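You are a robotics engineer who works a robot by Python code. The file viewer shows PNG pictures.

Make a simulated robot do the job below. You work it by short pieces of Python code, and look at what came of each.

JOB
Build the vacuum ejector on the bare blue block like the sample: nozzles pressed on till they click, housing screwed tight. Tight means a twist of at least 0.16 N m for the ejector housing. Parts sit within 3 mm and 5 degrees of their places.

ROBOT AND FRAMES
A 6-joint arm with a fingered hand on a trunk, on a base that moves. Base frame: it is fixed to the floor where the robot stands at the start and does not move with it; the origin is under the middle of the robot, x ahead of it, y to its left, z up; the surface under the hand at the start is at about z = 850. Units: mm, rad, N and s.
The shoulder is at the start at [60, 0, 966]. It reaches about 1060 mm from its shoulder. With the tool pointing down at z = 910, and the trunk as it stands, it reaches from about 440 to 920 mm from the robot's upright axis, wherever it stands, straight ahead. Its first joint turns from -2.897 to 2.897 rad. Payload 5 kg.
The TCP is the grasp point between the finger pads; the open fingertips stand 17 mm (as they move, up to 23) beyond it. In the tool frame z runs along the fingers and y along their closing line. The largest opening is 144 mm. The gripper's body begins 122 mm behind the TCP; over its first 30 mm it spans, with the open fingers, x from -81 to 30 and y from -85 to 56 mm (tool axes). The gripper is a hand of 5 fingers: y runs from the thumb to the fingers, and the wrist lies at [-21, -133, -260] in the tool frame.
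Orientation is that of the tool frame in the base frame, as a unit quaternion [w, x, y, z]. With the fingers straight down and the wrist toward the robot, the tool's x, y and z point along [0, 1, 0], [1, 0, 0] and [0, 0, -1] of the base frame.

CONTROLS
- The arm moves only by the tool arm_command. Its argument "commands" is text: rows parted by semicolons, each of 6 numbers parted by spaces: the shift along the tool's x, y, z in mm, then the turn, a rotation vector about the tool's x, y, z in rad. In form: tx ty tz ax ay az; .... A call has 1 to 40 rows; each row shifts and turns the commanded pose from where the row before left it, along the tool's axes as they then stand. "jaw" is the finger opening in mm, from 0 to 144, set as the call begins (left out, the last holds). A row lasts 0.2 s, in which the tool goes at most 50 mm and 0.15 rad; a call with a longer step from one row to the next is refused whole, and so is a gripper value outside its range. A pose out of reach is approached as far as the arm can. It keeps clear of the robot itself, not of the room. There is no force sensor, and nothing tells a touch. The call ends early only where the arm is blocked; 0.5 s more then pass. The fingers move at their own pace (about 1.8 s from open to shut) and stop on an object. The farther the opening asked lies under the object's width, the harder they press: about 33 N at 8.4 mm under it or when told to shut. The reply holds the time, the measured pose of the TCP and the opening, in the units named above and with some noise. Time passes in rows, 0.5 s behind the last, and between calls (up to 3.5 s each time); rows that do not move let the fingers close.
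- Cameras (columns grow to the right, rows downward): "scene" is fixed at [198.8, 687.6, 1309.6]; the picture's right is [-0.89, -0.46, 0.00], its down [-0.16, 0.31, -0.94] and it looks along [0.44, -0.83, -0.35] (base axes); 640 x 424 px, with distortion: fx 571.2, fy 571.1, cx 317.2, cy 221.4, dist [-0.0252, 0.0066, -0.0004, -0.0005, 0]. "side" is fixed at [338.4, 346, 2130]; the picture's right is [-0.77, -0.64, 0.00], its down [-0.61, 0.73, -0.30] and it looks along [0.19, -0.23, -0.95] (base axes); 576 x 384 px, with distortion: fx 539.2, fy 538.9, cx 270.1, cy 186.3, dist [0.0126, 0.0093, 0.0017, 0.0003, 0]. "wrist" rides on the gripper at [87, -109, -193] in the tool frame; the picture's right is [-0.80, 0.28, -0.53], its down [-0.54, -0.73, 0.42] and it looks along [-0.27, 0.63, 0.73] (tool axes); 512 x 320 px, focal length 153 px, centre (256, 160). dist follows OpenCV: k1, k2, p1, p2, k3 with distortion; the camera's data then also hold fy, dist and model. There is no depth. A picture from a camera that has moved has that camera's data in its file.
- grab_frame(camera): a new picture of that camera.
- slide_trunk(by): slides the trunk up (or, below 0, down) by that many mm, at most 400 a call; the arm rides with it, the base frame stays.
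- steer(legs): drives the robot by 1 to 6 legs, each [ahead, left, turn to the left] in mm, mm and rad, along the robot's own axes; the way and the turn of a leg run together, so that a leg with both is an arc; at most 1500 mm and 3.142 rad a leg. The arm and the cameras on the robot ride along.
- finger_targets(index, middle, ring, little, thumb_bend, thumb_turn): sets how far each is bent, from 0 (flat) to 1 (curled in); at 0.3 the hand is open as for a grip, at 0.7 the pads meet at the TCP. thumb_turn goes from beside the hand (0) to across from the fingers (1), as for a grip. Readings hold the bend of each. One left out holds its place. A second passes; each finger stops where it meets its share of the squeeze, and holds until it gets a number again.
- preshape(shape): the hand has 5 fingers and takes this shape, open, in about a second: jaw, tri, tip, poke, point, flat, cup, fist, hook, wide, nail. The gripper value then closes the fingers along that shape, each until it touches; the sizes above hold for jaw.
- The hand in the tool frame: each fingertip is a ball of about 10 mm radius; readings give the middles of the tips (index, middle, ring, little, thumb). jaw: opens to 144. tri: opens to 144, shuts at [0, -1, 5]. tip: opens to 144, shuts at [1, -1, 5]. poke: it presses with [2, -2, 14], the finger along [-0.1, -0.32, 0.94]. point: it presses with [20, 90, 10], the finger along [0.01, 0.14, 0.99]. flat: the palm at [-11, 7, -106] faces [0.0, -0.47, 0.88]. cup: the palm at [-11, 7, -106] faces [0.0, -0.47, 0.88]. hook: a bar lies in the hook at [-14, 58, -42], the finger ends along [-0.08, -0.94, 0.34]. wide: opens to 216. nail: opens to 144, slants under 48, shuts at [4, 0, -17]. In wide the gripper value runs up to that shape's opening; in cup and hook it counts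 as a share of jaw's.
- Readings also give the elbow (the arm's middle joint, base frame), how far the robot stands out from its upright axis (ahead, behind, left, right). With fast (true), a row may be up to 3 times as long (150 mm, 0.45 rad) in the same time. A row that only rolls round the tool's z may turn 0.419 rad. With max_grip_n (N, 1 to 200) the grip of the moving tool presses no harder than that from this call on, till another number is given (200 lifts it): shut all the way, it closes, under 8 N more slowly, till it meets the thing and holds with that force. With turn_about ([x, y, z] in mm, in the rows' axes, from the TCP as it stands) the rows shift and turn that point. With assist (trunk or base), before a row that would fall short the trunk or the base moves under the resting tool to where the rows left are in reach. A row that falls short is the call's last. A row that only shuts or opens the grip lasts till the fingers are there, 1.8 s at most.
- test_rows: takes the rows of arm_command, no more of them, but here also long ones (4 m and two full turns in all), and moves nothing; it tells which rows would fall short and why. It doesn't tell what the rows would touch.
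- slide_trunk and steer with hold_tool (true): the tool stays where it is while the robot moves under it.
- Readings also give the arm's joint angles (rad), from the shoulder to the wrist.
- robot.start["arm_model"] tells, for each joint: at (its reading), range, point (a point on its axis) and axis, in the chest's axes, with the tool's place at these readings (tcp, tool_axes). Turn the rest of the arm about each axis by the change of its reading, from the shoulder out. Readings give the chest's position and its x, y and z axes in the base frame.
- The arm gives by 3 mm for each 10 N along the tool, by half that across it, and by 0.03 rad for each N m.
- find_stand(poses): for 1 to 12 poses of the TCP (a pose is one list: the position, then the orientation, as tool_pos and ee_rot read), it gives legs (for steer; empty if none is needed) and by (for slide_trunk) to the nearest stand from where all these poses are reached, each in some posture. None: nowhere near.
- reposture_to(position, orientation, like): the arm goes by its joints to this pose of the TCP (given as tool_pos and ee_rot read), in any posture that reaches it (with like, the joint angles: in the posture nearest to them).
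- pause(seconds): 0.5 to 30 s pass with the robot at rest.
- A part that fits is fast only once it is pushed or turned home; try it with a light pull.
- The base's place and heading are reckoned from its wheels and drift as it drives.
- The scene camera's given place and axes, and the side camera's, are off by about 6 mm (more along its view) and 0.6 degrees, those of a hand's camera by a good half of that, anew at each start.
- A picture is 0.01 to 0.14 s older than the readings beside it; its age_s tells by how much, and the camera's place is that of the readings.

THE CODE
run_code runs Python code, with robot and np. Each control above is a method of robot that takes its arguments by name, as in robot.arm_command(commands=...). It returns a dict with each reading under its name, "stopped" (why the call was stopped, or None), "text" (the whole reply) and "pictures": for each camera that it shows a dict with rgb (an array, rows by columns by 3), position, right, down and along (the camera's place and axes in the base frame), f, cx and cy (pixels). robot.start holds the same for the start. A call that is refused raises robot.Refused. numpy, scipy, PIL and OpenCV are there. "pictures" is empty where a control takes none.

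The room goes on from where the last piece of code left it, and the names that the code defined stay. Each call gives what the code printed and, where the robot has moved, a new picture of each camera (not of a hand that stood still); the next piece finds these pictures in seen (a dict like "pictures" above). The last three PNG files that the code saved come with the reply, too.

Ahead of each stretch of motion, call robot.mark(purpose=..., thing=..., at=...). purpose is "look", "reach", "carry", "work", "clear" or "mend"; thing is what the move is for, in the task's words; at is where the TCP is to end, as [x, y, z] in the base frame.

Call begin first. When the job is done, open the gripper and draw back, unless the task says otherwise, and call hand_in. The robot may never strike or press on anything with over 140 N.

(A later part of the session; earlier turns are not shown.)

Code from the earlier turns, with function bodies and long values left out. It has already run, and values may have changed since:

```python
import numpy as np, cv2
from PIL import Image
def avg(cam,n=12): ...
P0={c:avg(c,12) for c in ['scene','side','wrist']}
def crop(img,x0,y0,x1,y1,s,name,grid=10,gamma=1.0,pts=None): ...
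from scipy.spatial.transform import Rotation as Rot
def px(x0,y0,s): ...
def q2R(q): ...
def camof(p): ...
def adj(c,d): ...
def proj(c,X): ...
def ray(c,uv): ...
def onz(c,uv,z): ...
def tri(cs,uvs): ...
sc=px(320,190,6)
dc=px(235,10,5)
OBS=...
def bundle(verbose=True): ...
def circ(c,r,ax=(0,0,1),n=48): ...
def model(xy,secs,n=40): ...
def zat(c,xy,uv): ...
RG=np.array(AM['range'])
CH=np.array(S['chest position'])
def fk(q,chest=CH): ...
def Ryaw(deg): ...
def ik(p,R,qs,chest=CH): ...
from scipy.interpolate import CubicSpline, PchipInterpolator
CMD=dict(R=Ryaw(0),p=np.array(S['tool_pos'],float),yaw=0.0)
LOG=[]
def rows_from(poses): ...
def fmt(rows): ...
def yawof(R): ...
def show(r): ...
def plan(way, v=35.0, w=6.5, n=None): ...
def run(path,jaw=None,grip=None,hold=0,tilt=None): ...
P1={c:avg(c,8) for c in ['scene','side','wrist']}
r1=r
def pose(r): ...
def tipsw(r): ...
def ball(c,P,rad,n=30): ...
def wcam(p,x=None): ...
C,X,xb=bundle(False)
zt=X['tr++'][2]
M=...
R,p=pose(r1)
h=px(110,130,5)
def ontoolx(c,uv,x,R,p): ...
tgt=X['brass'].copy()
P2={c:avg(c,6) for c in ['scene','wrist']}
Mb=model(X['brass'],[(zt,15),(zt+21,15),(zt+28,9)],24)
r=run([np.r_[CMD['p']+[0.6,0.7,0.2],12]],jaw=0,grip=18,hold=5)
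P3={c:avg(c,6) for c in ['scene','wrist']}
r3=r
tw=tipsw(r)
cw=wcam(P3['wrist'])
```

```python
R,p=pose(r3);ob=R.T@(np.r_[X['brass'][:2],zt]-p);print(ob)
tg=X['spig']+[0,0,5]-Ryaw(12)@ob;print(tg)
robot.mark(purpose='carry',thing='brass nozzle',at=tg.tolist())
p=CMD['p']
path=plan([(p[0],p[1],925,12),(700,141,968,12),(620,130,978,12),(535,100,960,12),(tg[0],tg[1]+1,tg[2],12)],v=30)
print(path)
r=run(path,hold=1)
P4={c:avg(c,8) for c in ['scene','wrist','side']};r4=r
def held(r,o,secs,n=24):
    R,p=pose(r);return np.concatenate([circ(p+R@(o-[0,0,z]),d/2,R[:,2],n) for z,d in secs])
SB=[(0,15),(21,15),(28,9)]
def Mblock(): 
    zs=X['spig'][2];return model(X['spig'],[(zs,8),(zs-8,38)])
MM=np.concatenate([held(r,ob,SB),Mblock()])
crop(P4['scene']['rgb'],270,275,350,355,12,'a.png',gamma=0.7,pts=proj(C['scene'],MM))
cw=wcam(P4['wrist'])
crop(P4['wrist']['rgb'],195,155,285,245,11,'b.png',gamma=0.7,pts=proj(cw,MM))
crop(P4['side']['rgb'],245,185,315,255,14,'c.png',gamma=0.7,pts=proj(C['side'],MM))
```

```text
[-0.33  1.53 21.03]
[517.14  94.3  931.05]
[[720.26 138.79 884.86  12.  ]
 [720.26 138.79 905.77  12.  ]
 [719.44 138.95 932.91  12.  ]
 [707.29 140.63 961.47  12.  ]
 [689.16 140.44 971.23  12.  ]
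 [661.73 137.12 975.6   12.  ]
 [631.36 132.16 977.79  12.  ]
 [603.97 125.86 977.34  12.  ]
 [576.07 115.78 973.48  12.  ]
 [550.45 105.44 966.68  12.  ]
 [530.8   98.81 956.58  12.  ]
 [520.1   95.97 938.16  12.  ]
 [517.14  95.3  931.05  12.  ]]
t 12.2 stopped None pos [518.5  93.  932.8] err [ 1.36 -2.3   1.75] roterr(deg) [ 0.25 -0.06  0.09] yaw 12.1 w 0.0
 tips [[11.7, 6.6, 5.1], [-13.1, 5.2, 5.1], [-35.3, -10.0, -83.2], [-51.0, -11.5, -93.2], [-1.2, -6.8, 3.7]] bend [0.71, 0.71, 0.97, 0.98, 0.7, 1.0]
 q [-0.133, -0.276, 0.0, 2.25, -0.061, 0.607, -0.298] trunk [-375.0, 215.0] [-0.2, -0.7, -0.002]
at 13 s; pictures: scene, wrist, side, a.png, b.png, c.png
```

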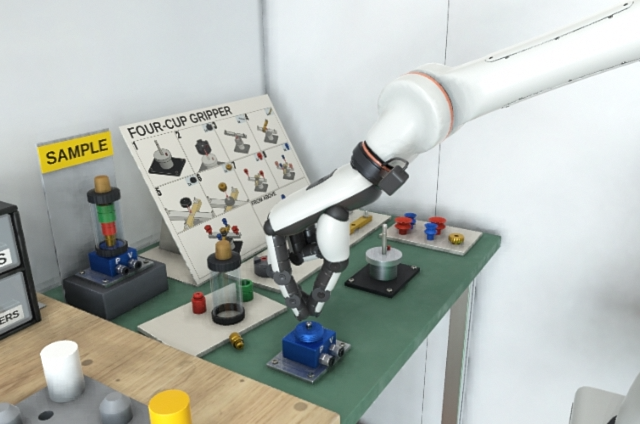

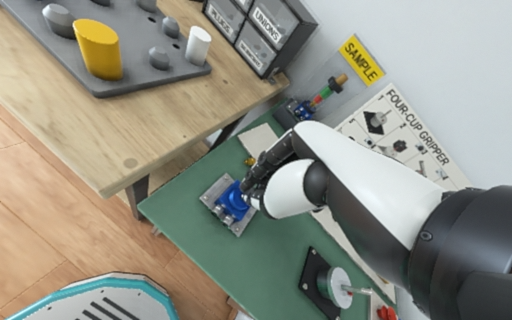

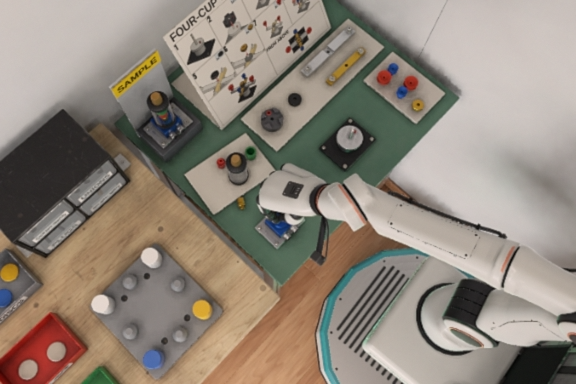

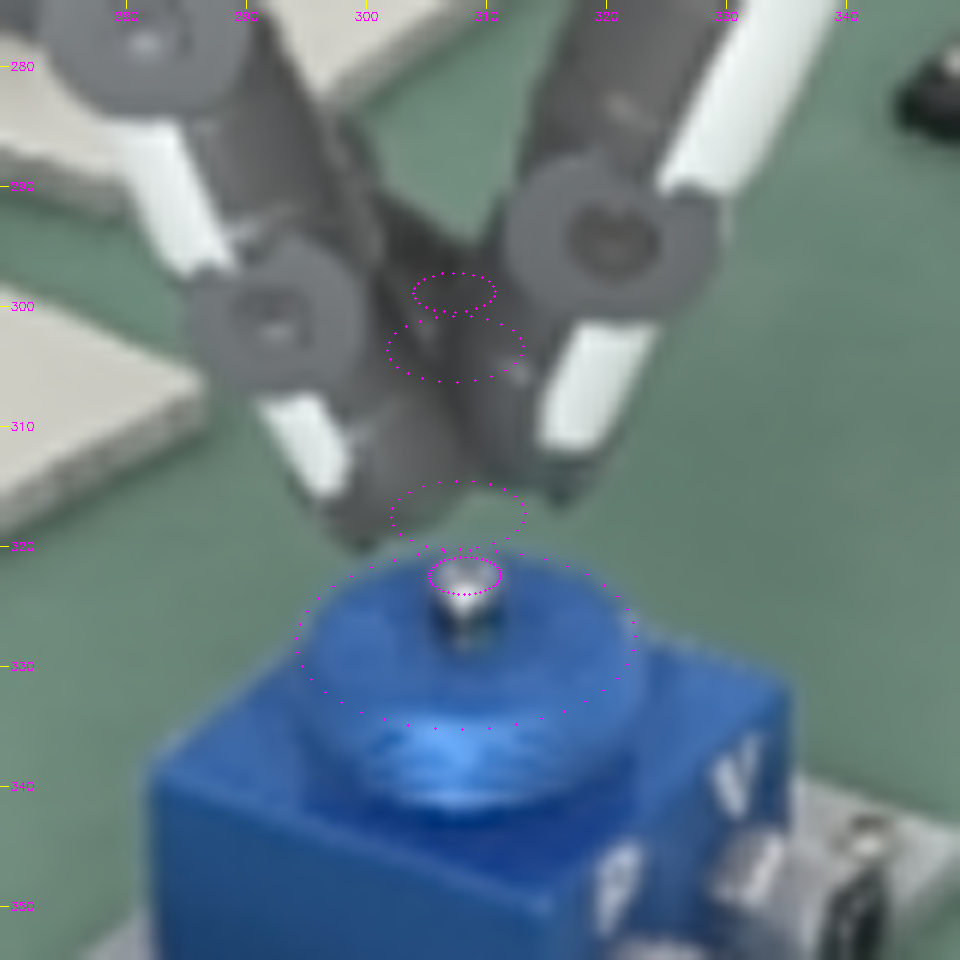

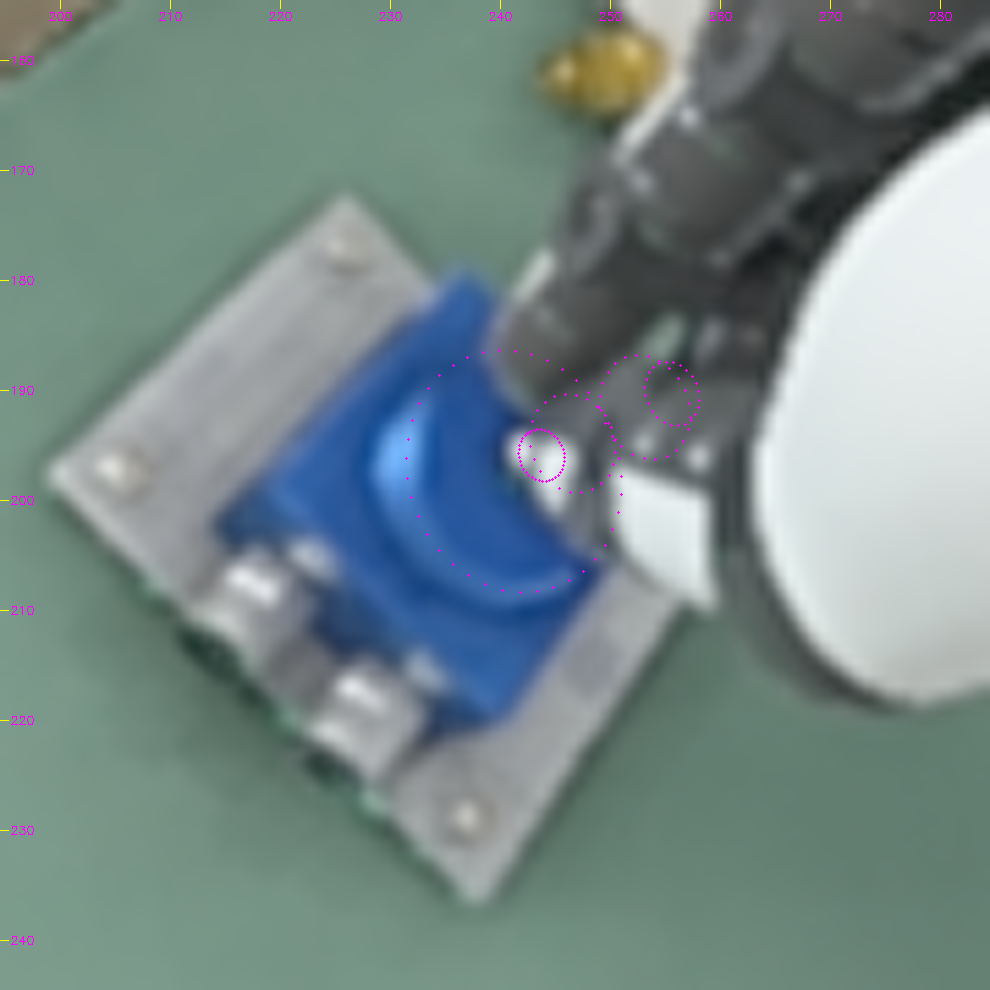

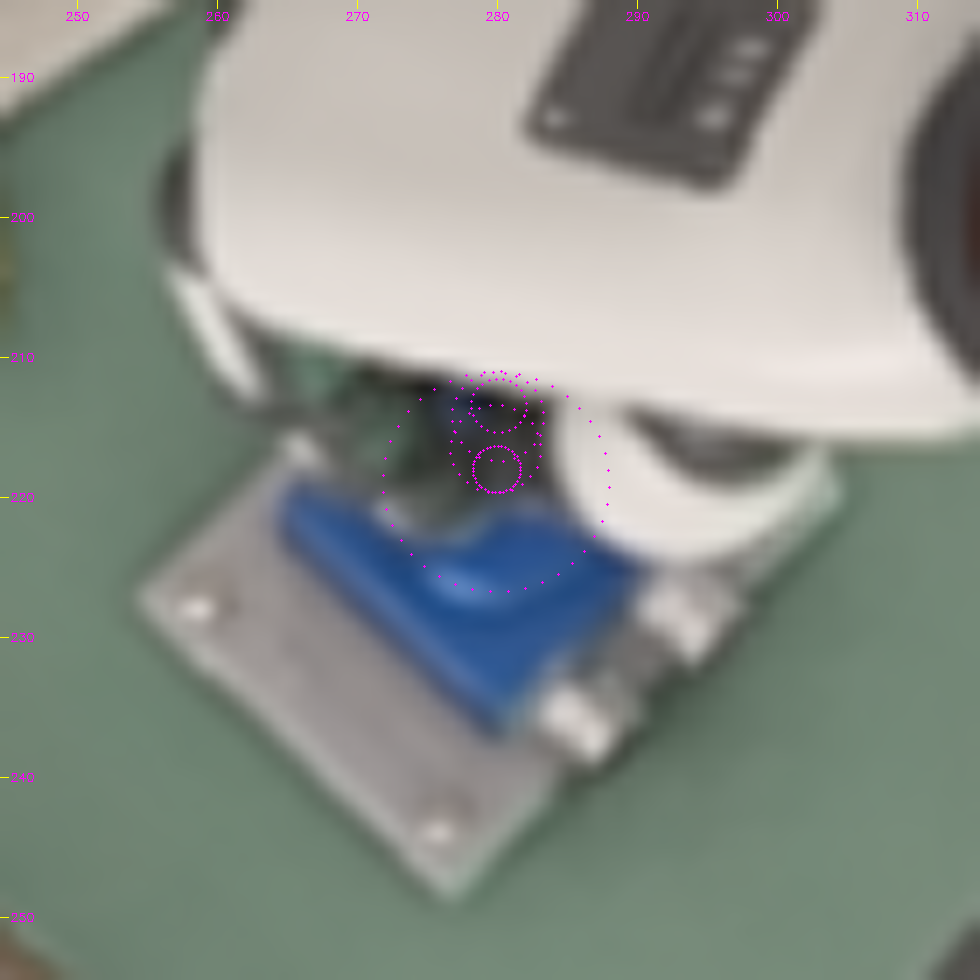

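```python
P5={c:avg(c,12) for c in ['scene','wrist','side']}
crop(P5['scene']['rgb'],215,320,260,362,22,'a.png',gamma=0.8,grid=5)
crop(P5['side']['rgb'],222,185,262,222,24,'b.png',gamma=0.8,grid=5)
d1=np.abs(P5['scene']['rgb']-P0['scene']['rgb']).mean(2)*3
d2=np.abs(P5['scene']['rgb']-P4['scene']['stack'][0]).mean(2)*5
Image.fromarray(np.clip(np.vstack([d1,d2]),0,255).astype(np.uint8)).save('c.png')
```

```text
at 13 s; pictures: a.png, b.png, c.png
```

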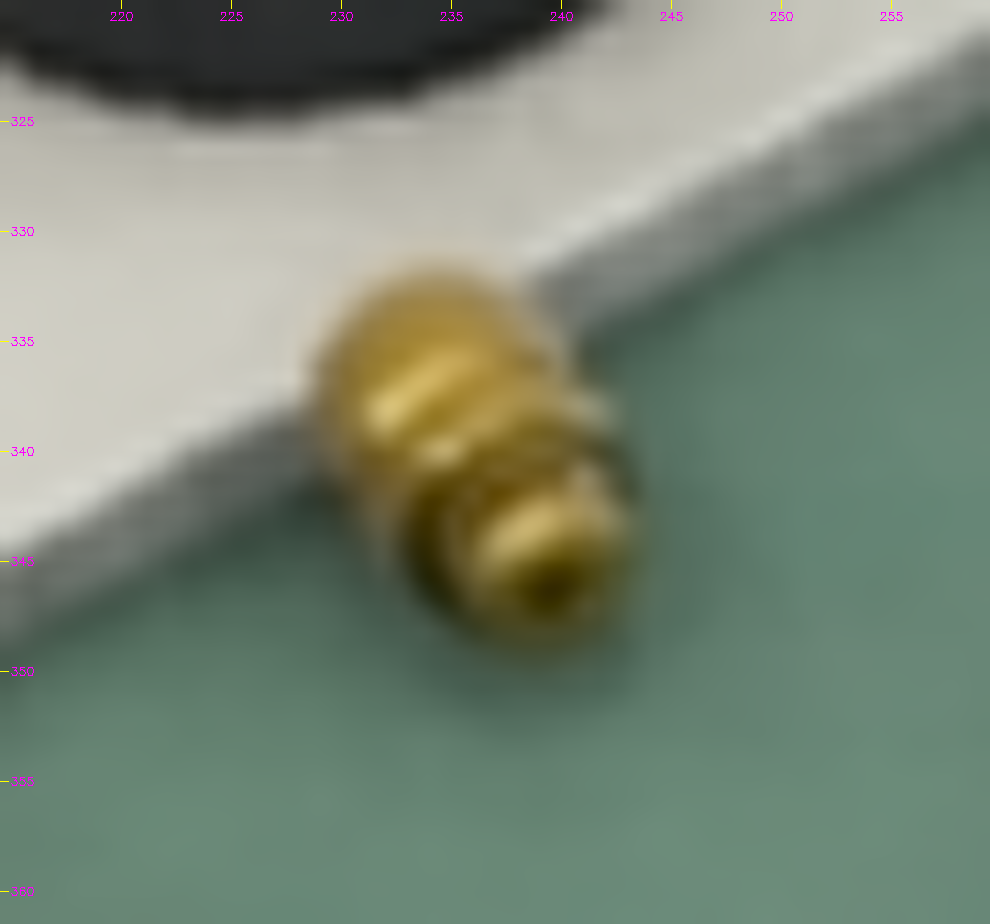

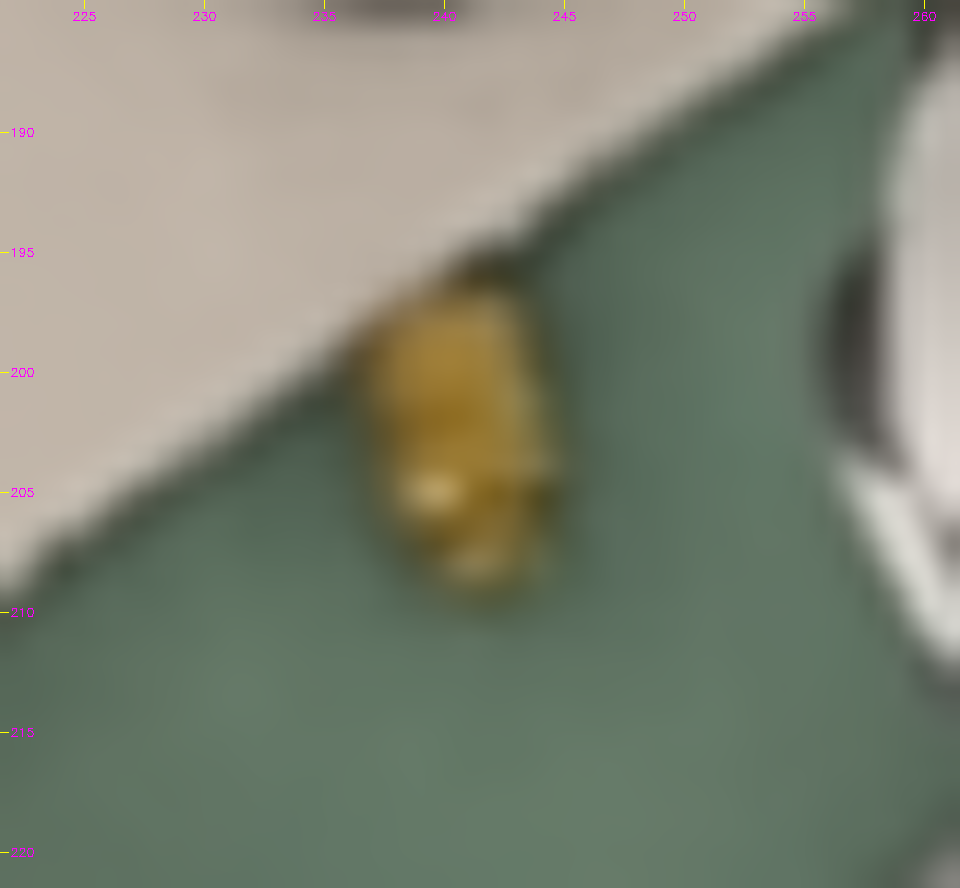

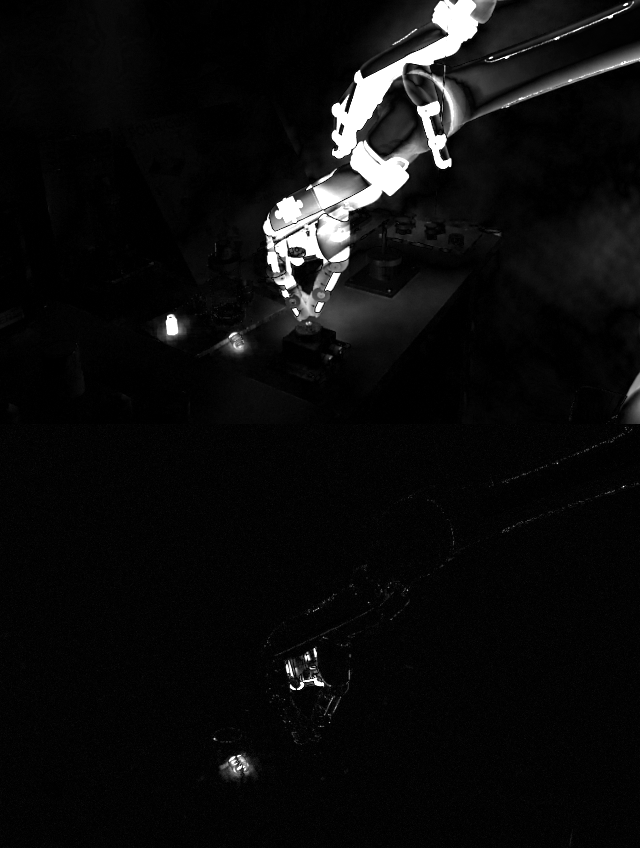

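```python
a=px(215,320,22);b=px(222,185,24)
tipb=tri([C['scene'],C['side']],[a(553,590),b(478,585)]);print('tip',tipb)
print(onz(C['scene'],a(553,590),858),onz(C['side'],b(478,585),858),onz(C['side'],b(432,315),858))
def lying(base,az,secs,n=28,el=0):
    ax=np.array([np.cos(np.radians(az))*np.cos(np.radians(el)),np.sin(np.radians(az))*np.cos(np.radians(el)),np.sin(np.radians(el))])
    return np.concatenate([circ(np.array(base)+ax*z,d/2,ax,n) for z,d in secs])
base=onz(C['side'],b(432,315),858);tp=onz(C['scene'],a(553,590),858)
az=np.degrees(np.arctan2(*(tp-base)[[1,0]]));print(az,np.linalg.norm(tp-base))
SB=[(0,14.5),(21,14.5),(21,10),(28,9)]
L=lying(base,az,SB)
crop(P5['scene']['rgb'],215,320,260,362,22,'a.png',gamma=0.8,grid=5,pts=proj(C['scene'],L))
crop(P5['side']['rgb'],222,185,262,222,24,'b.png',gamma=0.8,grid=5,pts=proj(C['side'],L))
cw=wcam(P5['wrist'])
crop(P5['wrist']['rgb'],230,140,270,180,24,'c.png',gamma=0.8,grid=5,pts=proj(cw,L))
print(base)
```

```text
tip [612.09 125.9  858.82]
[612.23 124.56 858.  ] [612.86 126.13 858.  ] [634.94 107.25 858.  ]
142.68557015086967 28.561772826585678
[634.94 107.25 858.  ]
at 13 s; pictures: a.png, b.png, c.png
```

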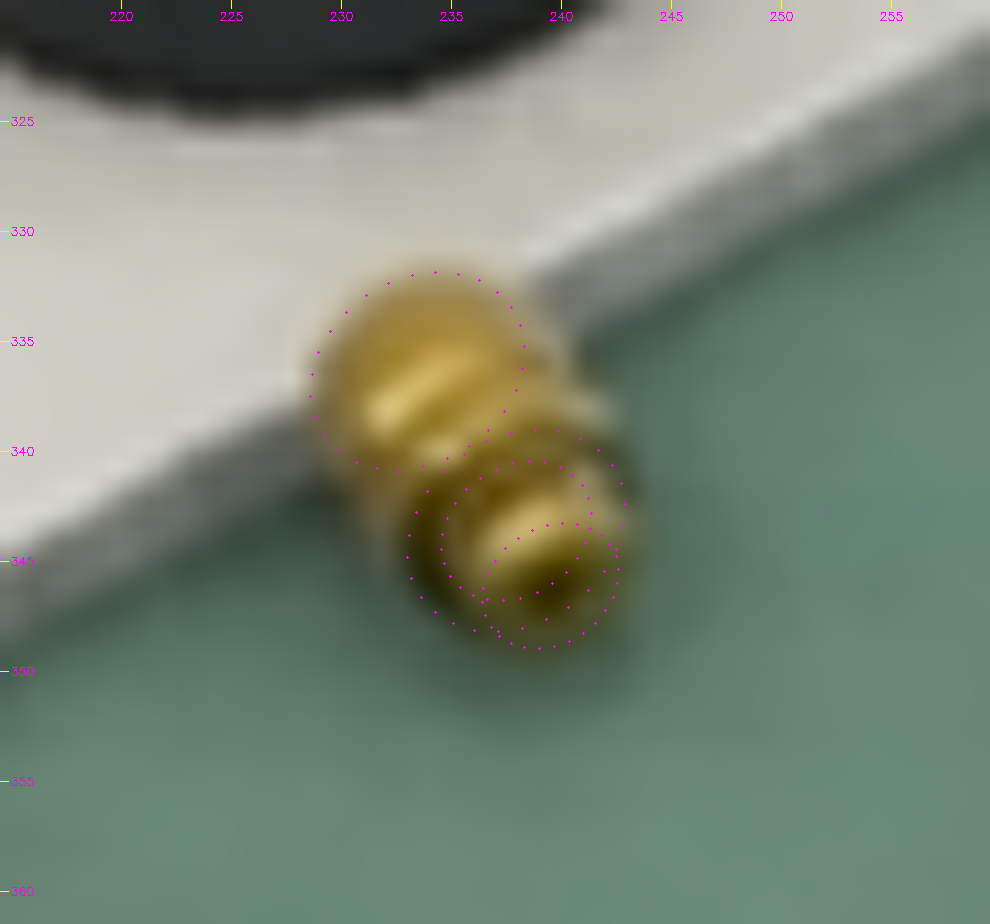

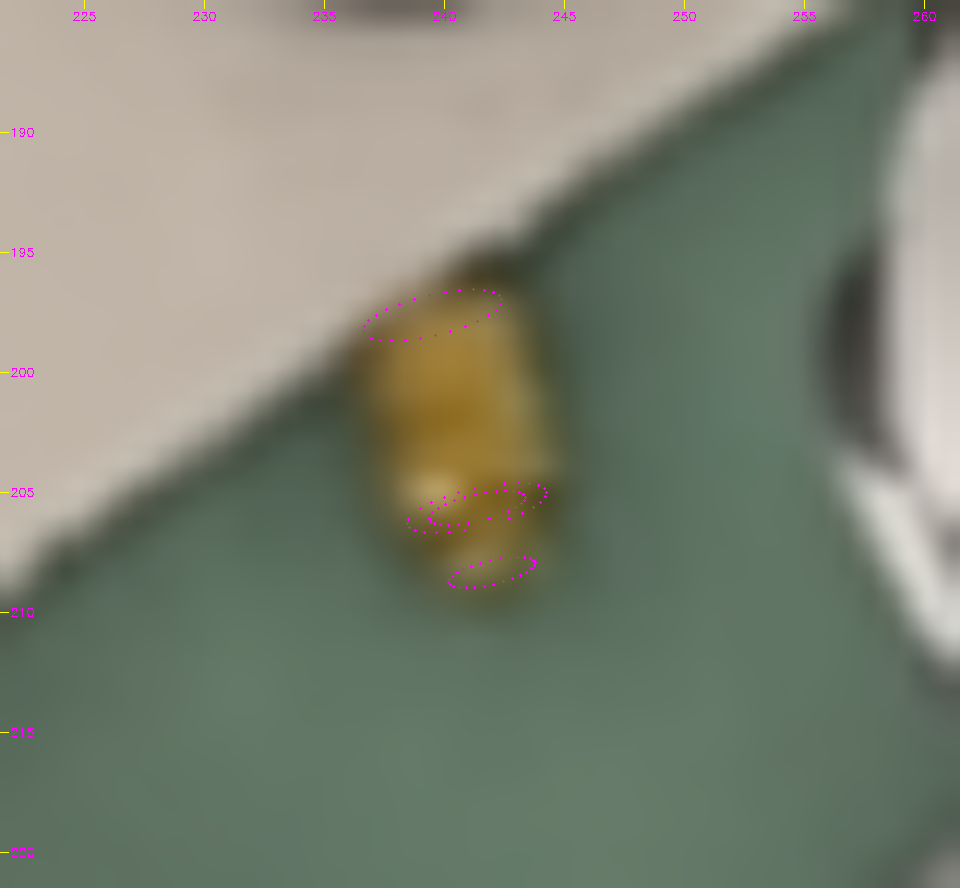

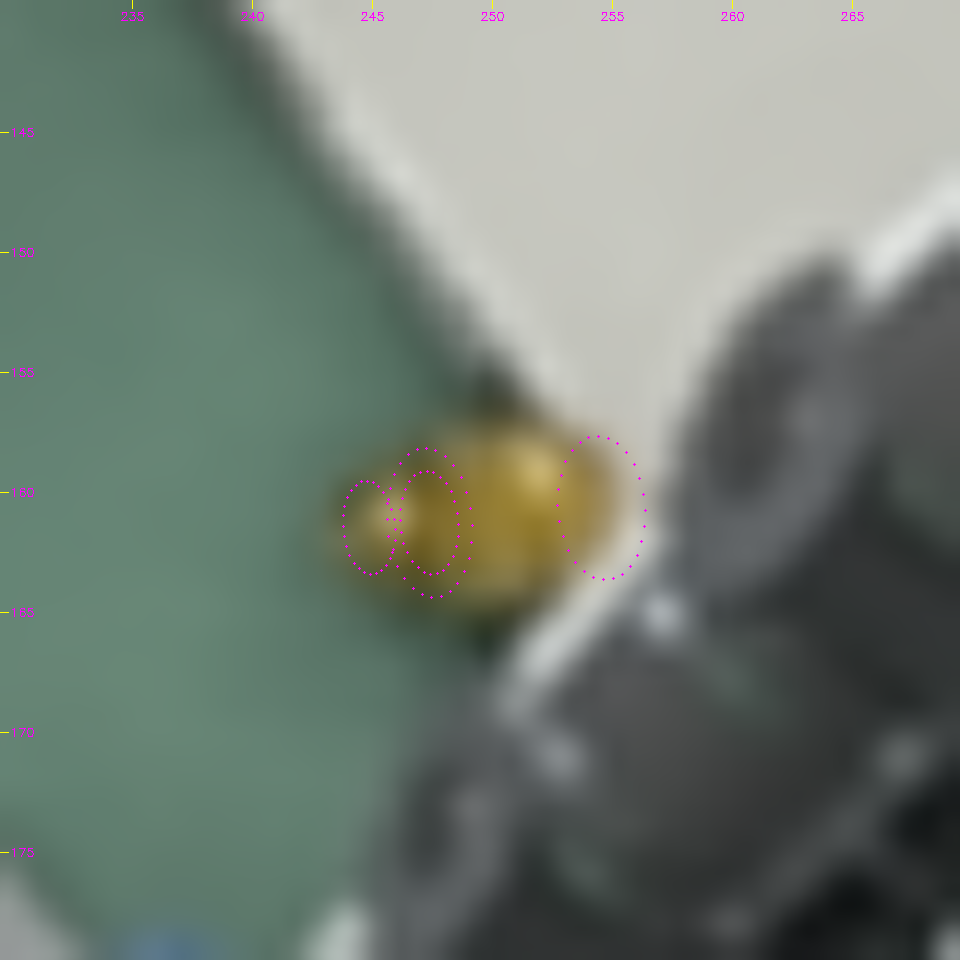

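```python
def Rt(yaw,th=0.): return Ryaw(yaw)@Rot.from_rotvec([0,np.radians(th),0]).as_matrix()
CMD['th']=0.
def plan(way,v=35.,w=6.5,n=None):
    W=np.array([np.r_[CMD['p'],CMD['yaw'],CMD['th']]]+[np.r_[np.array(a,float),0][:5] for a in way])
    d=np.maximum(np.linalg.norm(np.diff(W[:,:3],axis=0),axis=1)/v,np.linalg.norm(np.diff(W[:,3:],axis=0),axis=1)/w)+1e-6
    s=np.r_[0,np.cumsum(d)]
    f=PchipInterpolator(s,W) if len(W)>2 else (lambda u:W[0]+np.outer(u/s[-1],W[1]-W[0]))
    if n is None: n=int(np.ceil(s[-1]))+2
    k=np.arange(n)+0.5; vel=np.minimum(1,np.minimum(k,n-k)/2.0) if n>3 else np.ones(n)
    u=np.cumsum(vel)/vel.sum()*s[-1]
    return f(u)
def poses_of(path): return [(Rt(a[3],a[4] if len(a)>4 else 0),np.array(a[:3],float)) for a in path]
def run(path,jaw=None,grip=None,hold=0):
    poses=poses_of(path)
    rows=rows_from(poses)+[np.zeros(6)]*hold
    kw={}
    if jaw is not None: kw['jaw']=jaw
    if grip is not None: kw['max_grip_n']=grip
    r=robot.arm_command(commands=fmt(rows),**kw)
    if len(poses): CMD.update(R=poses[-1][0],p=poses[-1][1],yaw=float(path[-1][3]),th=float(path[-1][4]) if len(path[-1])>4 else 0.)
    show(r);return r
def ikpath(path,q=None,every=2):
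    q=np.array(LOG[-1]['joint angles']) if q is None else q
    for i,(R,p) in enumerate(poses_of(path)):
        qn,c=ik(p,R,q);ok=np.all((qn>=RG[:,0]-1e-3)&(qn<=RG[:,1]+1e-3))
        if i%every==0 or i==len(path)-1 or not ok: print(np.array(path[i]).round(0),qn,round(c,1),ok,'dq',np.abs(qn-q).max().round(2),fk(qn)[2][5].round(0))
        q=qn
    return q
pa=plan([(570,105,935,30,-15),(622,117,895,52,-35),(622,117,855,52,-35)],v=30);q=ikpath(pa)
sv=dict(CMD);CMD.update(p=np.array([622,117,855.]),yaw=52,th=-35)
for yw in (0,25,50):
    print(yw);ikpath(plan([(610,117,900,52,-25),(560,105,945,(52+yw)/2,20),(518,94,925,yw,55)],v=30),q,3)
CMD.update(sv)
for uv in [(280.5,284),(457,96)]: print(onz(C['side'],uv,851))
print(tri([C['scene'],C['side']],[sc(389,208),dc(589,603)]))
```

```text
[521.  96. 932.  13.  -1.] [-0.15 -0.26  0.    2.24 -0.08  0.6  -0.29] 0.0 True dq 0.02 [ 395.   49. 1192.]
[547. 100. 935.  22.  -8.] [-0.18 -0.19  0.    2.17 -0.13  0.59 -0.4 ] 0.0 True dq 0.06 [ 417.   65. 1195.]
[573. 106. 935.  31. -16.] [-0.22 -0.14  0.    2.13 -0.17  0.53 -0.53] 0.0 True dq 0.06 [ 432.   80. 1191.]
[601. 112. 925.  43. -26.] [-0.24 -0.09 -0.    2.14 -0.16  0.37 -0.69] 0.0 True dq 0.1 [ 437.   93. 1168.]
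[621. 117. 903.  51. -34.] [-0.25 -0.05  0.    2.2  -0.01  0.16 -0.93] 0.0 True dq 0.13 [ 436.   93. 1130.]
[622. 117. 863.  52. -35.] [-0.25  0.02  0.    2.24  0.31  0.03 -1.2 ] 0.0 True dq 0.24 [ 436.   93. 1089.]
[622. 117. 855.  52. -35.] [-0.25  0.03  0.    2.25  1.29  0.01 -2.16] 0.0 True dq 0.97 [ 436.   93. 1080.]
0
[620. 117. 863.  52. -33.] [-0.23  0.02 -0.    2.23  0.53  0.07 -1.42] 0.0 True dq 0.76 [ 439.   89. 1092.]
[601. 116. 913.  51. -17.] [-0.12 -0.02 -0.    2.06  0.4   0.58 -1.42] 0.0 True dq 0.14 [ 473.   49. 1168.]
[583. 112. 935.  42.  -1.] [-0.03  0.01 -0.    1.96  0.38  0.86 -1.3 ] 0.0 True dq 0.07 [ 496.   10. 1195.]
[566. 107. 944.  30.  15.] [ 0.08  0.01 -0.    1.97  0.48  0.99 -1.19] 0.0 True dq 0.05 [ 493.  -35. 1190.]
[548. 102. 944.  19.  30.] [ 0.2   0.   -0.    2.07  0.67  1.07 -1.19] 0.0 True dq 0.07 [ 471.  -83. 1158.]
[530.  97. 936.   8.  45.] [ 0.31 -0.02  0.    2.24  0.93  1.12 -1.27] 0.0 True dq 0.09 [ 425. -119. 1104.]
[518.  94. 925.   0.  55.] [ 0.38 -0.02  0.    2.38  1.13  1.16 -1.38] 0.0 True dq 0.03 [ 385. -131. 1057.]
25
[620. 117. 863.  52. -33.] [-0.23  0.02 -0.    2.23  0.53  0.07 -1.42] 0.0 True dq 0.76 [ 439.   89. 1092.]
[600. 116. 915.  51. -16.] [-0.11 -0.01  0.    2.05  0.41  0.6  -1.44] 0.0 True dq 0.16 [ 475.   46. 1170.]
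[580. 111. 937.  46.   2.] [ 0.01  0.04  0.    1.92  0.4   0.97 -1.42] 0.0 True dq 0.11 [ 508.   -4. 1196.]
[560. 105. 945.  39.  20.] [ 0.13  0.11  0.    1.88  0.47  1.22 -1.41] 0.0 True dq 0.08 [ 523.  -62. 1183.]
[539. 100. 941.  32.  37.] [ 0.25  0.18  0.    1.92  0.58  1.41 -1.45] 0.0 True dq 0.06 [ 520. -119. 1134.]
[520.  94. 927.  26.  54.] [ 0.36  0.25  0.    2.02  0.7   1.54 -1.53] 0.0 True dq 0.03 [ 496. -163. 1064.]
[518.  94. 925.  25.  55.] [ 0.37  0.26  0.    2.03  0.71  1.55 -1.54] 0.0 True dq 0.01 [ 492. -167. 1057.]
50
[620. 117. 863.  52. -33.] [-0.23  0.02  0.    2.23  0.52  0.07 -1.42] 0.0 True dq 0.76 [ 439.   89. 1092.]
[600. 116. 916.  52. -16.] [-0.1  -0.01 -0.    2.05  0.42  0.63 -1.47] 0.0 True dq 0.17 [ 478.   42. 1172.]
[578. 111. 939.  51.   4.] [ 0.03  0.09 -0.    1.87  0.4   1.09 -1.56] 0.0 True dq 0.14 [ 525.  -17. 1197.]
[557. 104. 945.  51.  23.] [ 0.15  0.23  0.    1.74  0.37  1.47 -1.62] 0.0 True dq 0.12 [ 566.  -75. 1176.]
[534.  98. 938.  50.  42.] [ 0.23  0.39  0.    1.68  0.35  1.77 -1.69] 0.0 True dq 0.1 [ 595. -126. 1116.]
[518.  94. 925.  50.  55.] [ 0.27  0.5  -0.    1.67  0.32  1.95 -1.74] 0.0 True dq 0.02 [ 605. -153. 1057.]
[425.6  206.46 851.  ]
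[ 374.56 -466.21  851.  ]
[ 513.53 -169.22  955.28]
at 13 s; pictures: none, as the robot has not moved
```

```python
for dz in (-100,-160,-200):
    ch=CH+[0,0,dz];q=np.array(LOG[-1]['joint angles']);print(dz)
    for p,yw,th in [((518,93,933),12,0),((570,105,935),30,-15),((622,117,895),52,-35),((622,117,855),52,-35),((580,110,935),40,5),((518,94,905),10,55),((518,94,960),10,0),((725,70,878),45,0),((725,70,878),90,0),((684,5,878),0,0),((518,94,985),100,0),((518,94,985),20,0),((518,94,985),-80,0)]:
        q,c=ik(np.array(p,float),Rt(yw,th),q,ch);print(p,yw,th,q,round(c,1),np.all((q>=RG[:,0]-1e-3)&(q<=RG[:,1]+1e-3)),fk(q,ch)[2][3].round(0))
```

```text
-100
(518, 93, 933) 12 0 [-0.14 -0.33 -0.    2.04 -0.18  0.91 -0.34] 0.0 True [ -16.  -12. 1214.]
(570, 105, 935) 30 -15 [-0.21 -0.2   0.    1.94 -0.24  0.83 -0.61] 0.0 True [  29.   -8. 1221.]
(622, 117, 895) 52 -35 [-0.25 -0.14 -0.    2.06 -0.09  0.43 -1.  ] 0.0 True [  49.   -4. 1222.]
(622, 117, 855) 52 -35 [-0.25 -0.11  0.    2.13 -0.05  0.31 -0.98] 0.0 True [  61.   -1. 1222.]
(580, 110, 935) 40 5 [ 0.02 -0.01 -0.    1.75  0.23  1.19 -1.22] 0.0 True [  95.   -2. 1220.]
(518, 94, 905) 10 55 [ 0.39 -0.04 -0.    2.17  0.84  1.4  -1.25] 0.0 True [  85.  -11. 1221.]
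(518, 94, 960) 10 0 [-0.15 -0.33 -0.    1.98 -0.25  0.99 -0.29] 0.0 True [ -17.  -13. 1213.]
(725, 70, 878) 45 0 [ 0.06  0.41 -0.    1.35  0.24  1.18 -1.39] 0.0 True [ 236.  -13. 1175.]
(725, 70, 878) 90 0 [ 0.09  0.8   0.    0.74 -0.03  2.03 -2.3 ] 0.0 True [ 339.  -26. 1086.]
(684, 5, 878) 0 0 [ 0.03  0.13  0.    1.71 -0.17  0.76 -0.24] 0.0 True [ 145.   -4. 1212.]
(518, 94, 985) 100 0 [ 0.06  0.15 -0.    1.43 -0.09  2.11 -2.49] 0.0 True [ 152.   -7. 1210.]
(518, 94, 985) 20 0 [-0.09 -0.31  0.    1.9  -0.1   1.09 -0.62] 0.0 True [  -9.   -7. 1215.]
(518, 94, 985) -80 0 [-0.49  0.06  0.    1.54 -1.37  2.16  1.09] 0.0 True [ 112.   27. 1217.]
-160
(518, 93, 933) 12 0 [-0.14 -0.32 -0.    1.89 -0.24  1.09 -0.38] 0.0 True [ -14.  -12. 1154.]
(570, 105, 935) 30 -15 [-0.21 -0.2   0.    1.79 -0.29  1.01 -0.66] 0.0 True [  29.   -8. 1161.]
(622, 117, 895) 52 -35 [-0.25 -0.17 -0.    1.94 -0.14  0.6  -1.04] 0.0 True [  38.   -7. 1161.]
(622, 117, 855) 52 -35 [-0.25 -0.16  0.    2.02 -0.1   0.49 -1.01] 0.0 True [  44.   -5. 1162.]
(580, 110, 935) 40 5 [ 0.02 -0.01  0.    1.6   0.14  1.34 -1.19] 0.0 True [  95.   -2. 1160.]
(518, 94, 905) 10 55 [ 0.39 -0.1   0.    2.08  0.76  1.47 -1.12] 0.0 True [  62.   -2. 1162.]
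(518, 94, 960) 10 0 [-0.15 -0.32 -0.    1.82 -0.3   1.16 -0.34] 0.0 True [ -12.  -12. 1155.]
(725, 70, 878) 45 0 [ 0.06  0.41 -0.    1.21  0.15  1.33 -1.36] 0.0 True [ 235.  -13. 1116.]
(725, 70, 878) 90 0 [ 0.09  0.91  0.    0.39 -0.19  2.32 -2.34] 0.0 True [362. -29. 992.]
(684, 5, 878) 0 0 [ 0.03  0.11  0.    1.59 -0.22  0.93 -0.29] 0.0 True [ 139.   -4. 1153.]
(518, 94, 985) 100 0 [ 0.06  0.18 -0.    1.24 -0.2   2.31 -2.52] 0.0 True [ 163.   -8. 1147.]
(518, 94, 985) 20 0 [-0.09 -0.28 -0.    1.73 -0.17  1.26 -0.65] 0.0 True [  -1.   -7. 1157.]
(518, 94, 985) -80 0 [-0.49  0.08 -0.    1.37 -1.53  2.37  0.87] 0.0 True [ 120.   31. 1156.]
-200
(518, 93, 933) 12 0 [-0.14 -0.31  0.    1.78 -0.28  1.2  -0.41] 0.0 True [  -9.  -11. 1115.]
(570, 105, 935) 30 -15 [-0.21 -0.18  0.    1.68 -0.32  1.12 -0.7 ] 0.0 True [  34.   -7. 1121.]
(622, 117, 895) 52 -35 [-0.25 -0.18  0.    1.85 -0.17  0.72 -1.06] 0.0 True [  36.   -7. 1121.]
(622, 117, 855) 52 -35 [-0.25 -0.17 -0.    1.94 -0.14  0.6  -1.04] 0.0 True [  38.   -7. 1121.]
(580, 110, 935) 40 5 [ 0.02  0.    0.    1.49  0.08  1.45 -1.17] 0.0 True [ 100.   -2. 1120.]
(518, 94, 905) 10 55 [ 0.39 -0.13 -0.    2.01  0.71  1.52 -1.04] 0.0 True [  53.    2. 1122.]
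(518, 94, 960) 10 0 [-0.15 -0.29 -0.    1.7  -0.34  1.28 -0.38] 0.0 True [  -4.  -11. 1116.]
(725, 70, 878) 45 0 [ 0.06  0.42 -0.    1.09  0.09  1.44 -1.34] 0.0 True [ 240.  -13. 1073.]
(725, 70, 878) 90 0 [ 0.09  0.96 -0.    0.21 -0.27  2.48 -2.36] 64.6 True [371. -30. 937.]
(684, 5, 878) 0 0 [ 0.03  1.51  0.   -1.08 -1.8   3.4  -1.84] 0.0 False [415. -12. 749.]
(518, 94, 985) 100 0 [ 0.18  1.4  -0.   -0.99 -0.16  3.14 -2.23] 9518.5 False [409. -66. 788.]
(518, 94, 985) 20 0 [ 0.03  1.34  0.   -1.14 -1.12  3.14 -1.58] 7125.0 False [413. -11. 808.]
(518, 94, 985) -80 0 [-0.65  1.49 -0.   -1.21 -3.18  3.14 -1.07] 11000.7 False [343. 215. 756.]
at 13 s; pictures: none, as the robot has not moved
```

```python
bl=np.array([634.3,107.8,858.]);az=142.3;aa=np.array([np.cos(np.radians(az)),np.sin(np.radians(az)),0])
gp=bl+15*aa;print(gp)
robot.mark(purpose='mend',thing='brass nozzle that fell',at=[gp[0],gp[1],858])
r=robot.slide_trunk(by=-100,hold_tool=True);show(r)
r=robot.preshape(shape='nail');show(r)
```

```text
[622.43 116.97 858.  ]
t 15.1 stopped None pos [518.1  92.9 933.2] err [ 0.96 -2.4   2.15] roterr(deg) [ 0.25 -0.06  0.09] yaw 12.1 w 0.0
 tips [[11.7, 6.6, 5.1], [-13.1, 5.2, 5.1], [-34.7, -5.6, -93.1], [-52.2, -7.9, -100.5], [-1.2, -6.8, 3.7]] bend [0.71, 0.71, 1.0, 1.0, 0.7, 1.0]
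 q [-0.131, -0.332, 0.0, 2.051, -0.171, 0.904, -0.347] trunk [-275.0, 315.0] [-0.2, -0.7, -0.002]
t 16.0 stopped None pos [518.   92.8 932.9] err [ 0.86 -2.5   1.85] roterr(deg) [ 0.25 -0.06 -0.07] yaw 11.9 w 134.4
 tips [[1.3, 75.1, 6.2], [-13.1, -6.1, -65.5], [-35.4, -8.5, -82.3], [-51.0, -11.4, -93.9], [0.5, -73.6, 4.8]] bend [0.33, 0.92, 0.97, 0.99, 0.33, 0.98]
 q [-0.131, -0.332, 0.0, 2.053, -0.171, 0.904, -0.347] trunk [-275.0, 315.0] [-0.2, -0.7, -0.002]
at 16 s; pictures: scene, wrist, side
```

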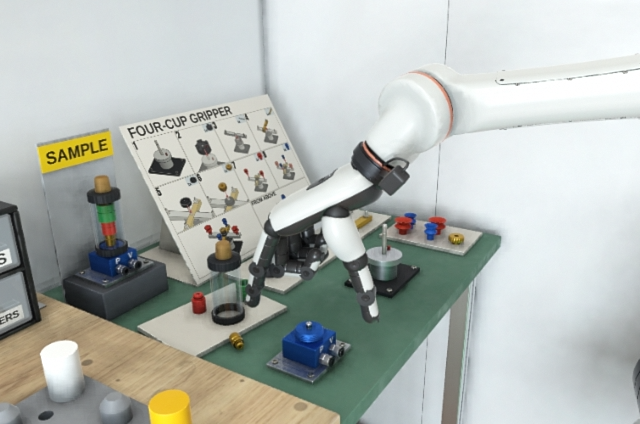

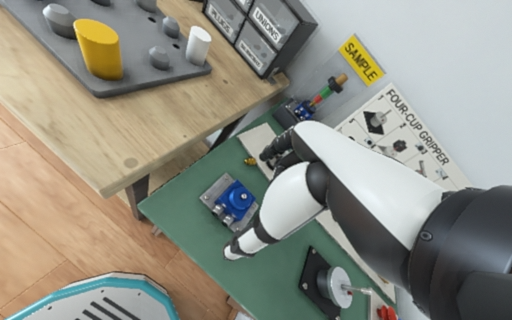

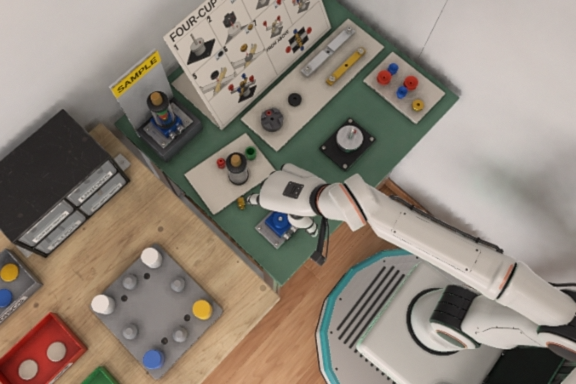

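```python
r6=r;P6={c:avg(c,6) for c in ['scene']}
HAND=[((-14,40,-112),14),((-14,52,-56),12),((-14,20,-48),11),((-13,-6,-65),10),
((-37,38,-114),14),((-37,46,-60),12),((-37,12,-58),11),((-35,-8,-82),10),
((-64,22,-118),16),((-60,36,-70),12),((-57,6,-70),11),((-51,-11,-94),10),
((14,42,-115),16),((-64,-20,-145),18),((-60,-60,-170),20),((14,-10,-145),18),((-20,-90,-200),45),((87,-109,-193),22),((-21,-133,-260),60),((0,-35,-118),25)]
def handpts(R,p,H=HAND): return [(p+R@np.array(c,float),rad) for c,rad in H]
R,p=pose(r6)
pts=np.concatenate([ball(C['scene'],c,rad,24) for c,rad in handpts(R,p)]+[ball(C['scene'],t,10) for t in tipsw(r6)[[0,4]]])
crop(P6['scene']['rgb'],235,150,425,330,6,'a.png',gamma=0.6,pts=pts)
crop(P6['scene']['rgb'],350,285,395,330,20,'b.png',gamma=0.6,pts=pts[::1],grid=5)
```

```text
at 20 s; pictures: a.png, b.png
```

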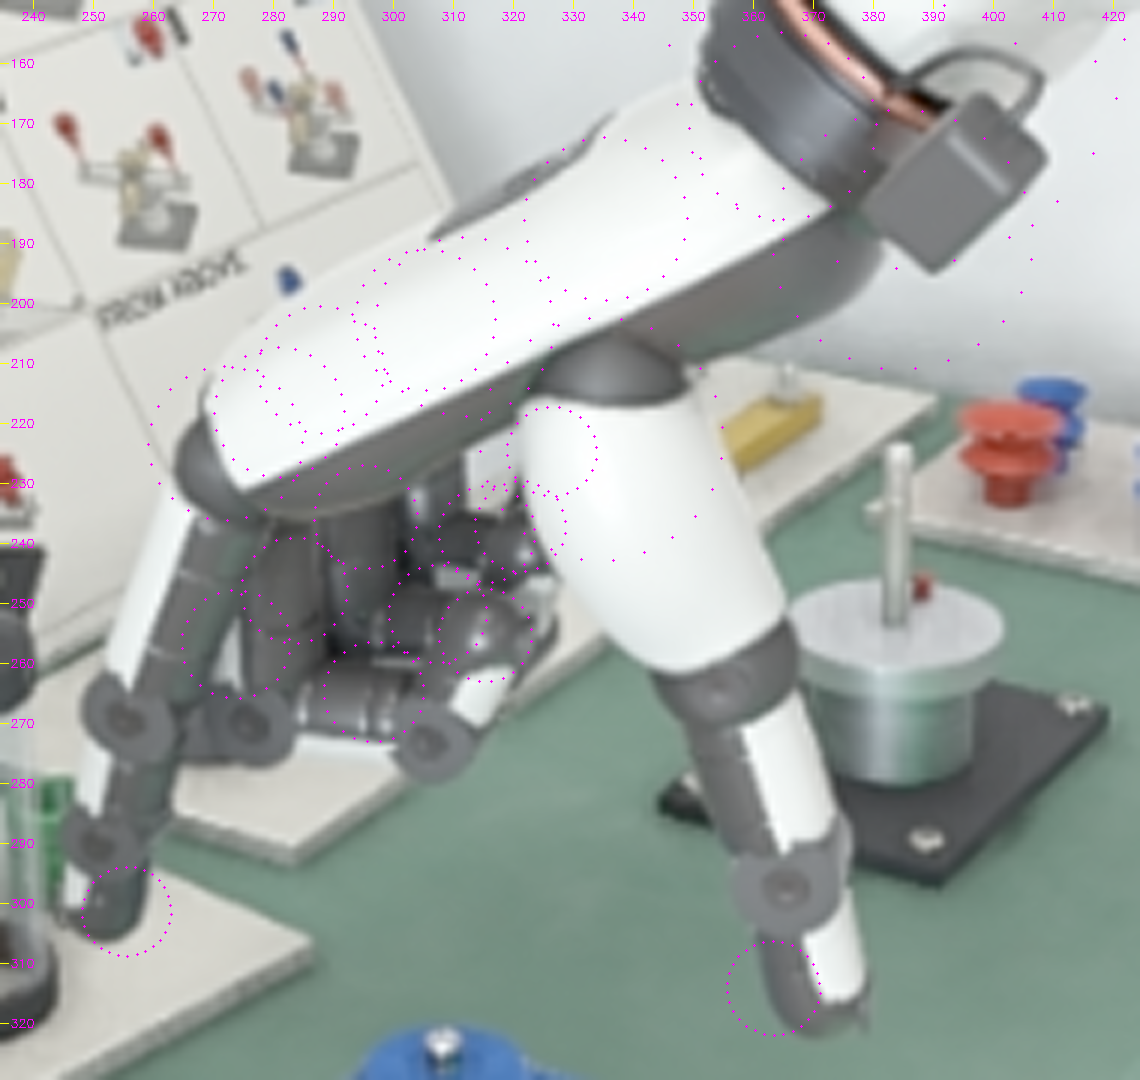

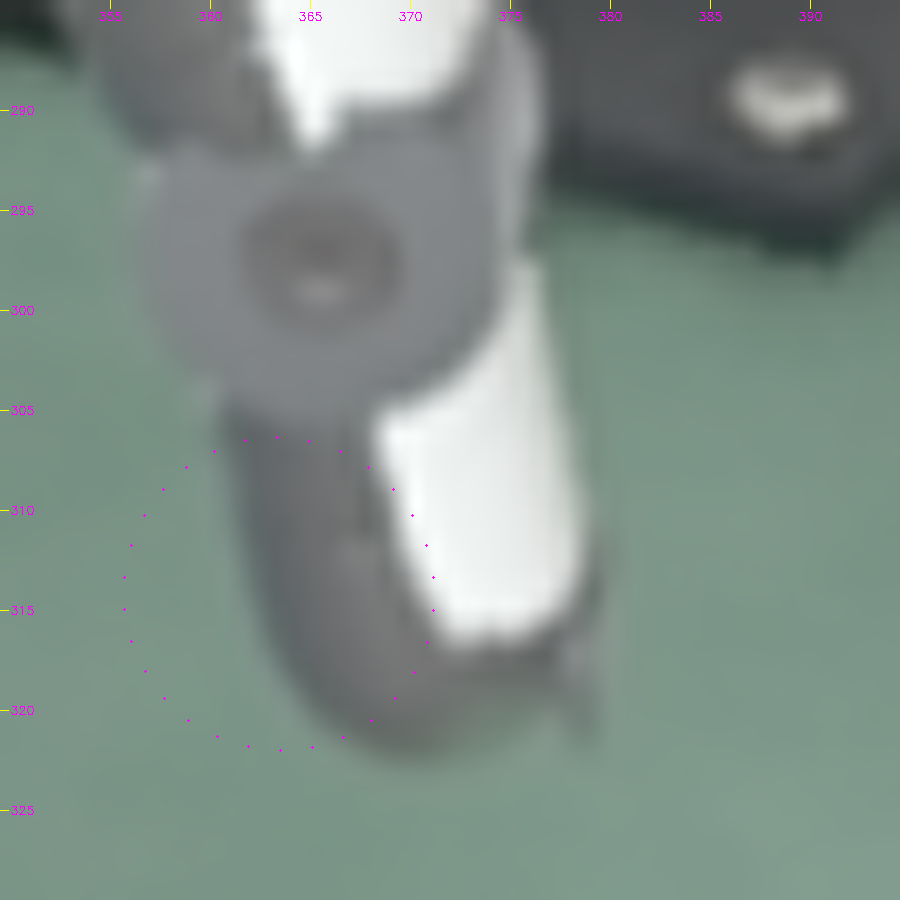

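```python
HAND=[((-14,38,-108),14),((-14,46,-44),12),((-14,8,-46),11),((-13,-6,-65),10),
((-37,34,-112),14),((-37,40,-54),12),((-37,5,-58),11),((-35,-8,-82),10),
((-64,20,-116),18),((-60,30,-66),12),((-57,0,-70),11),((-51,-11,-94),10),
((14,38,-112),16),((-64,-20,-145),18),((-60,-60,-170),20),((14,-10,-145),18),((-20,-90,-200),45),((87,-109,-193),22),((-21,-133,-260),60),((0,-35,-118),25)]
def fingers(w,tri_=False):
    h=w/2+10;H=[((0,-h,4),10),((0,-(0.85*h+15),-22),12),((0,-(0.5*h+37),-67),17),((0,-(0.3*h+33),-95),23)]
    for x in ((12,-13) if tri_ else (4,)):
        H+=[((x,h,5),10),((x,0.8*h+20,-12),11),((x*0.7+4,0.45*h+48,-45),12),((x*0.6+5,0.25*h+42,-80),12)]
    return H
def dcyl(P,xy,r,z0,z1):
    dr=np.hypot(P[0]-xy[0],P[1]-xy[1])-r;dz=max(z0-P[2],P[2]-z1)
    return np.hypot(max(dr,0),max(dz,0))+min(max(dr,dz),0)
def dbox(P,c,h,ang):
    q=Rot.from_euler('z',-ang,degrees=True).apply(P-np.array(c));d=np.abs(q)-h
    return np.linalg.norm(np.maximum(d,0))+min(d.max(),0)
OB={'housing':lambda P:min(dcyl(P,X['sil'],24,857,958),dcyl(P,X['sil'],12,857,982)),
'red':lambda P:dcyl(P,X['red'],10,857,889),'green':lambda P:dcyl(P,X['green'],13,857,888),
'block':lambda P:min(dbox(P,[518.7,94.3,870],[27,28,16],-5),dcyl(P,X['spig'],19,870,897),dcyl(P,X['spig'],4,870,905),dbox(P,[485,97,872],[9,21,8],-5)),
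'table':lambda P:P[2]-851,'tray':lambda P:dbox(P,[696,72.4,854],[65,95,3.5],-14),
'wood':lambda P:dbox(P,[726,412,880],[305,200,20],-5),'post':lambda P:min(dcyl(P,(515,-172),5,850,956),dcyl(P,(515,-172),33,850,903)),
'ped':lambda P:min(dbox(P,[874,87,876],[50,63,25],-5),dcyl(P,(882,87),40,900,1060)),
'placard':lambda P:(((785+0.087*P[1]+0.54*(P[2]-853))-P[0])*0.88 if P[1]<0 else np.hypot(max(0,((785+0.54*(P[2]-853))-P[0])*0.88),P[1])),
'hub':lambda P:dcyl(P,(702.7,-100.5),27,857,886)}
def clear(path,ws,tri_=False,skip=()):
    best={}
    ws=np.broadcast_to(ws,(len(path),))
    for i,(R,p) in enumerate(poses_of(path)):
        H=([h for j,h in enumerate(HAND) if j>3 or j==0] if tri_ else HAND)+fingers(ws[i],tri_)
        for (P,rad),h in zip(handpts(R,p,H),H):
            for k,f in OB.items():
                if k in skip: continue
                d=f(P)-rad
                if k not in best or d<best[k][0]: best[k]=(round(float(d),1),i,tuple(round(v) for v in h[0]))
    print({k:v for k,v in best.items() if v[0]<45})
Rp=Rt(52.3,-35);o=np.array([3,0,-5.])
hov=np.r_[gp[:2],888]-Rp@o;print(hov)
path=plan([(560,108,945,32,-15),(hov[0]-8,hov[1]+3,925,50,-32),(*hov,52.3,-35)],v=22,w=5.5)
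ws=np.maximum(144-np.arange(len(path))*0.2*70,25);print(len(path))
clear(path,ws)
clear([(*(np.r_[gp[:2],863]-Rp@o),52.3,-35)],25)
print(robot.test_rows(commands=fmt(rows_from(poses_of(path))))['text'])
```

```text
[626.65 113.72 885.62]
13
{'housing': (29.8, 12, (-57, 0, -70)), 'block': (27.5, 5, (0, -47, 4)), 'table': (18.2, 12, (4, 22, 5)), 'tray': (12.0, 12, (4, 22, 5)), 'wood': (32.1, 12, (7, 58, -45))}
{'housing': (25.8, 0, (-57, 0, -70)), 'block': (17.6, 0, (0, -48, -67)), 'table': (-6.8, 0, (4, 22, 5)), 'tray': (-6.4, 0, (4, 22, 5)), 'wood': (27.9, 0, (7, 58, -45))}
every row is in reach
fingertips at the last pose, as now bent (base frame): [[678.0, 175.0, 882.0], [602.0, 124.0, 947.0], [609.0, 114.0, 970.0], [614.0, 108.0, 987.0], [578.0, 46.0, 884.0]]
at 23 s; pictures: scene, wrist, side
```

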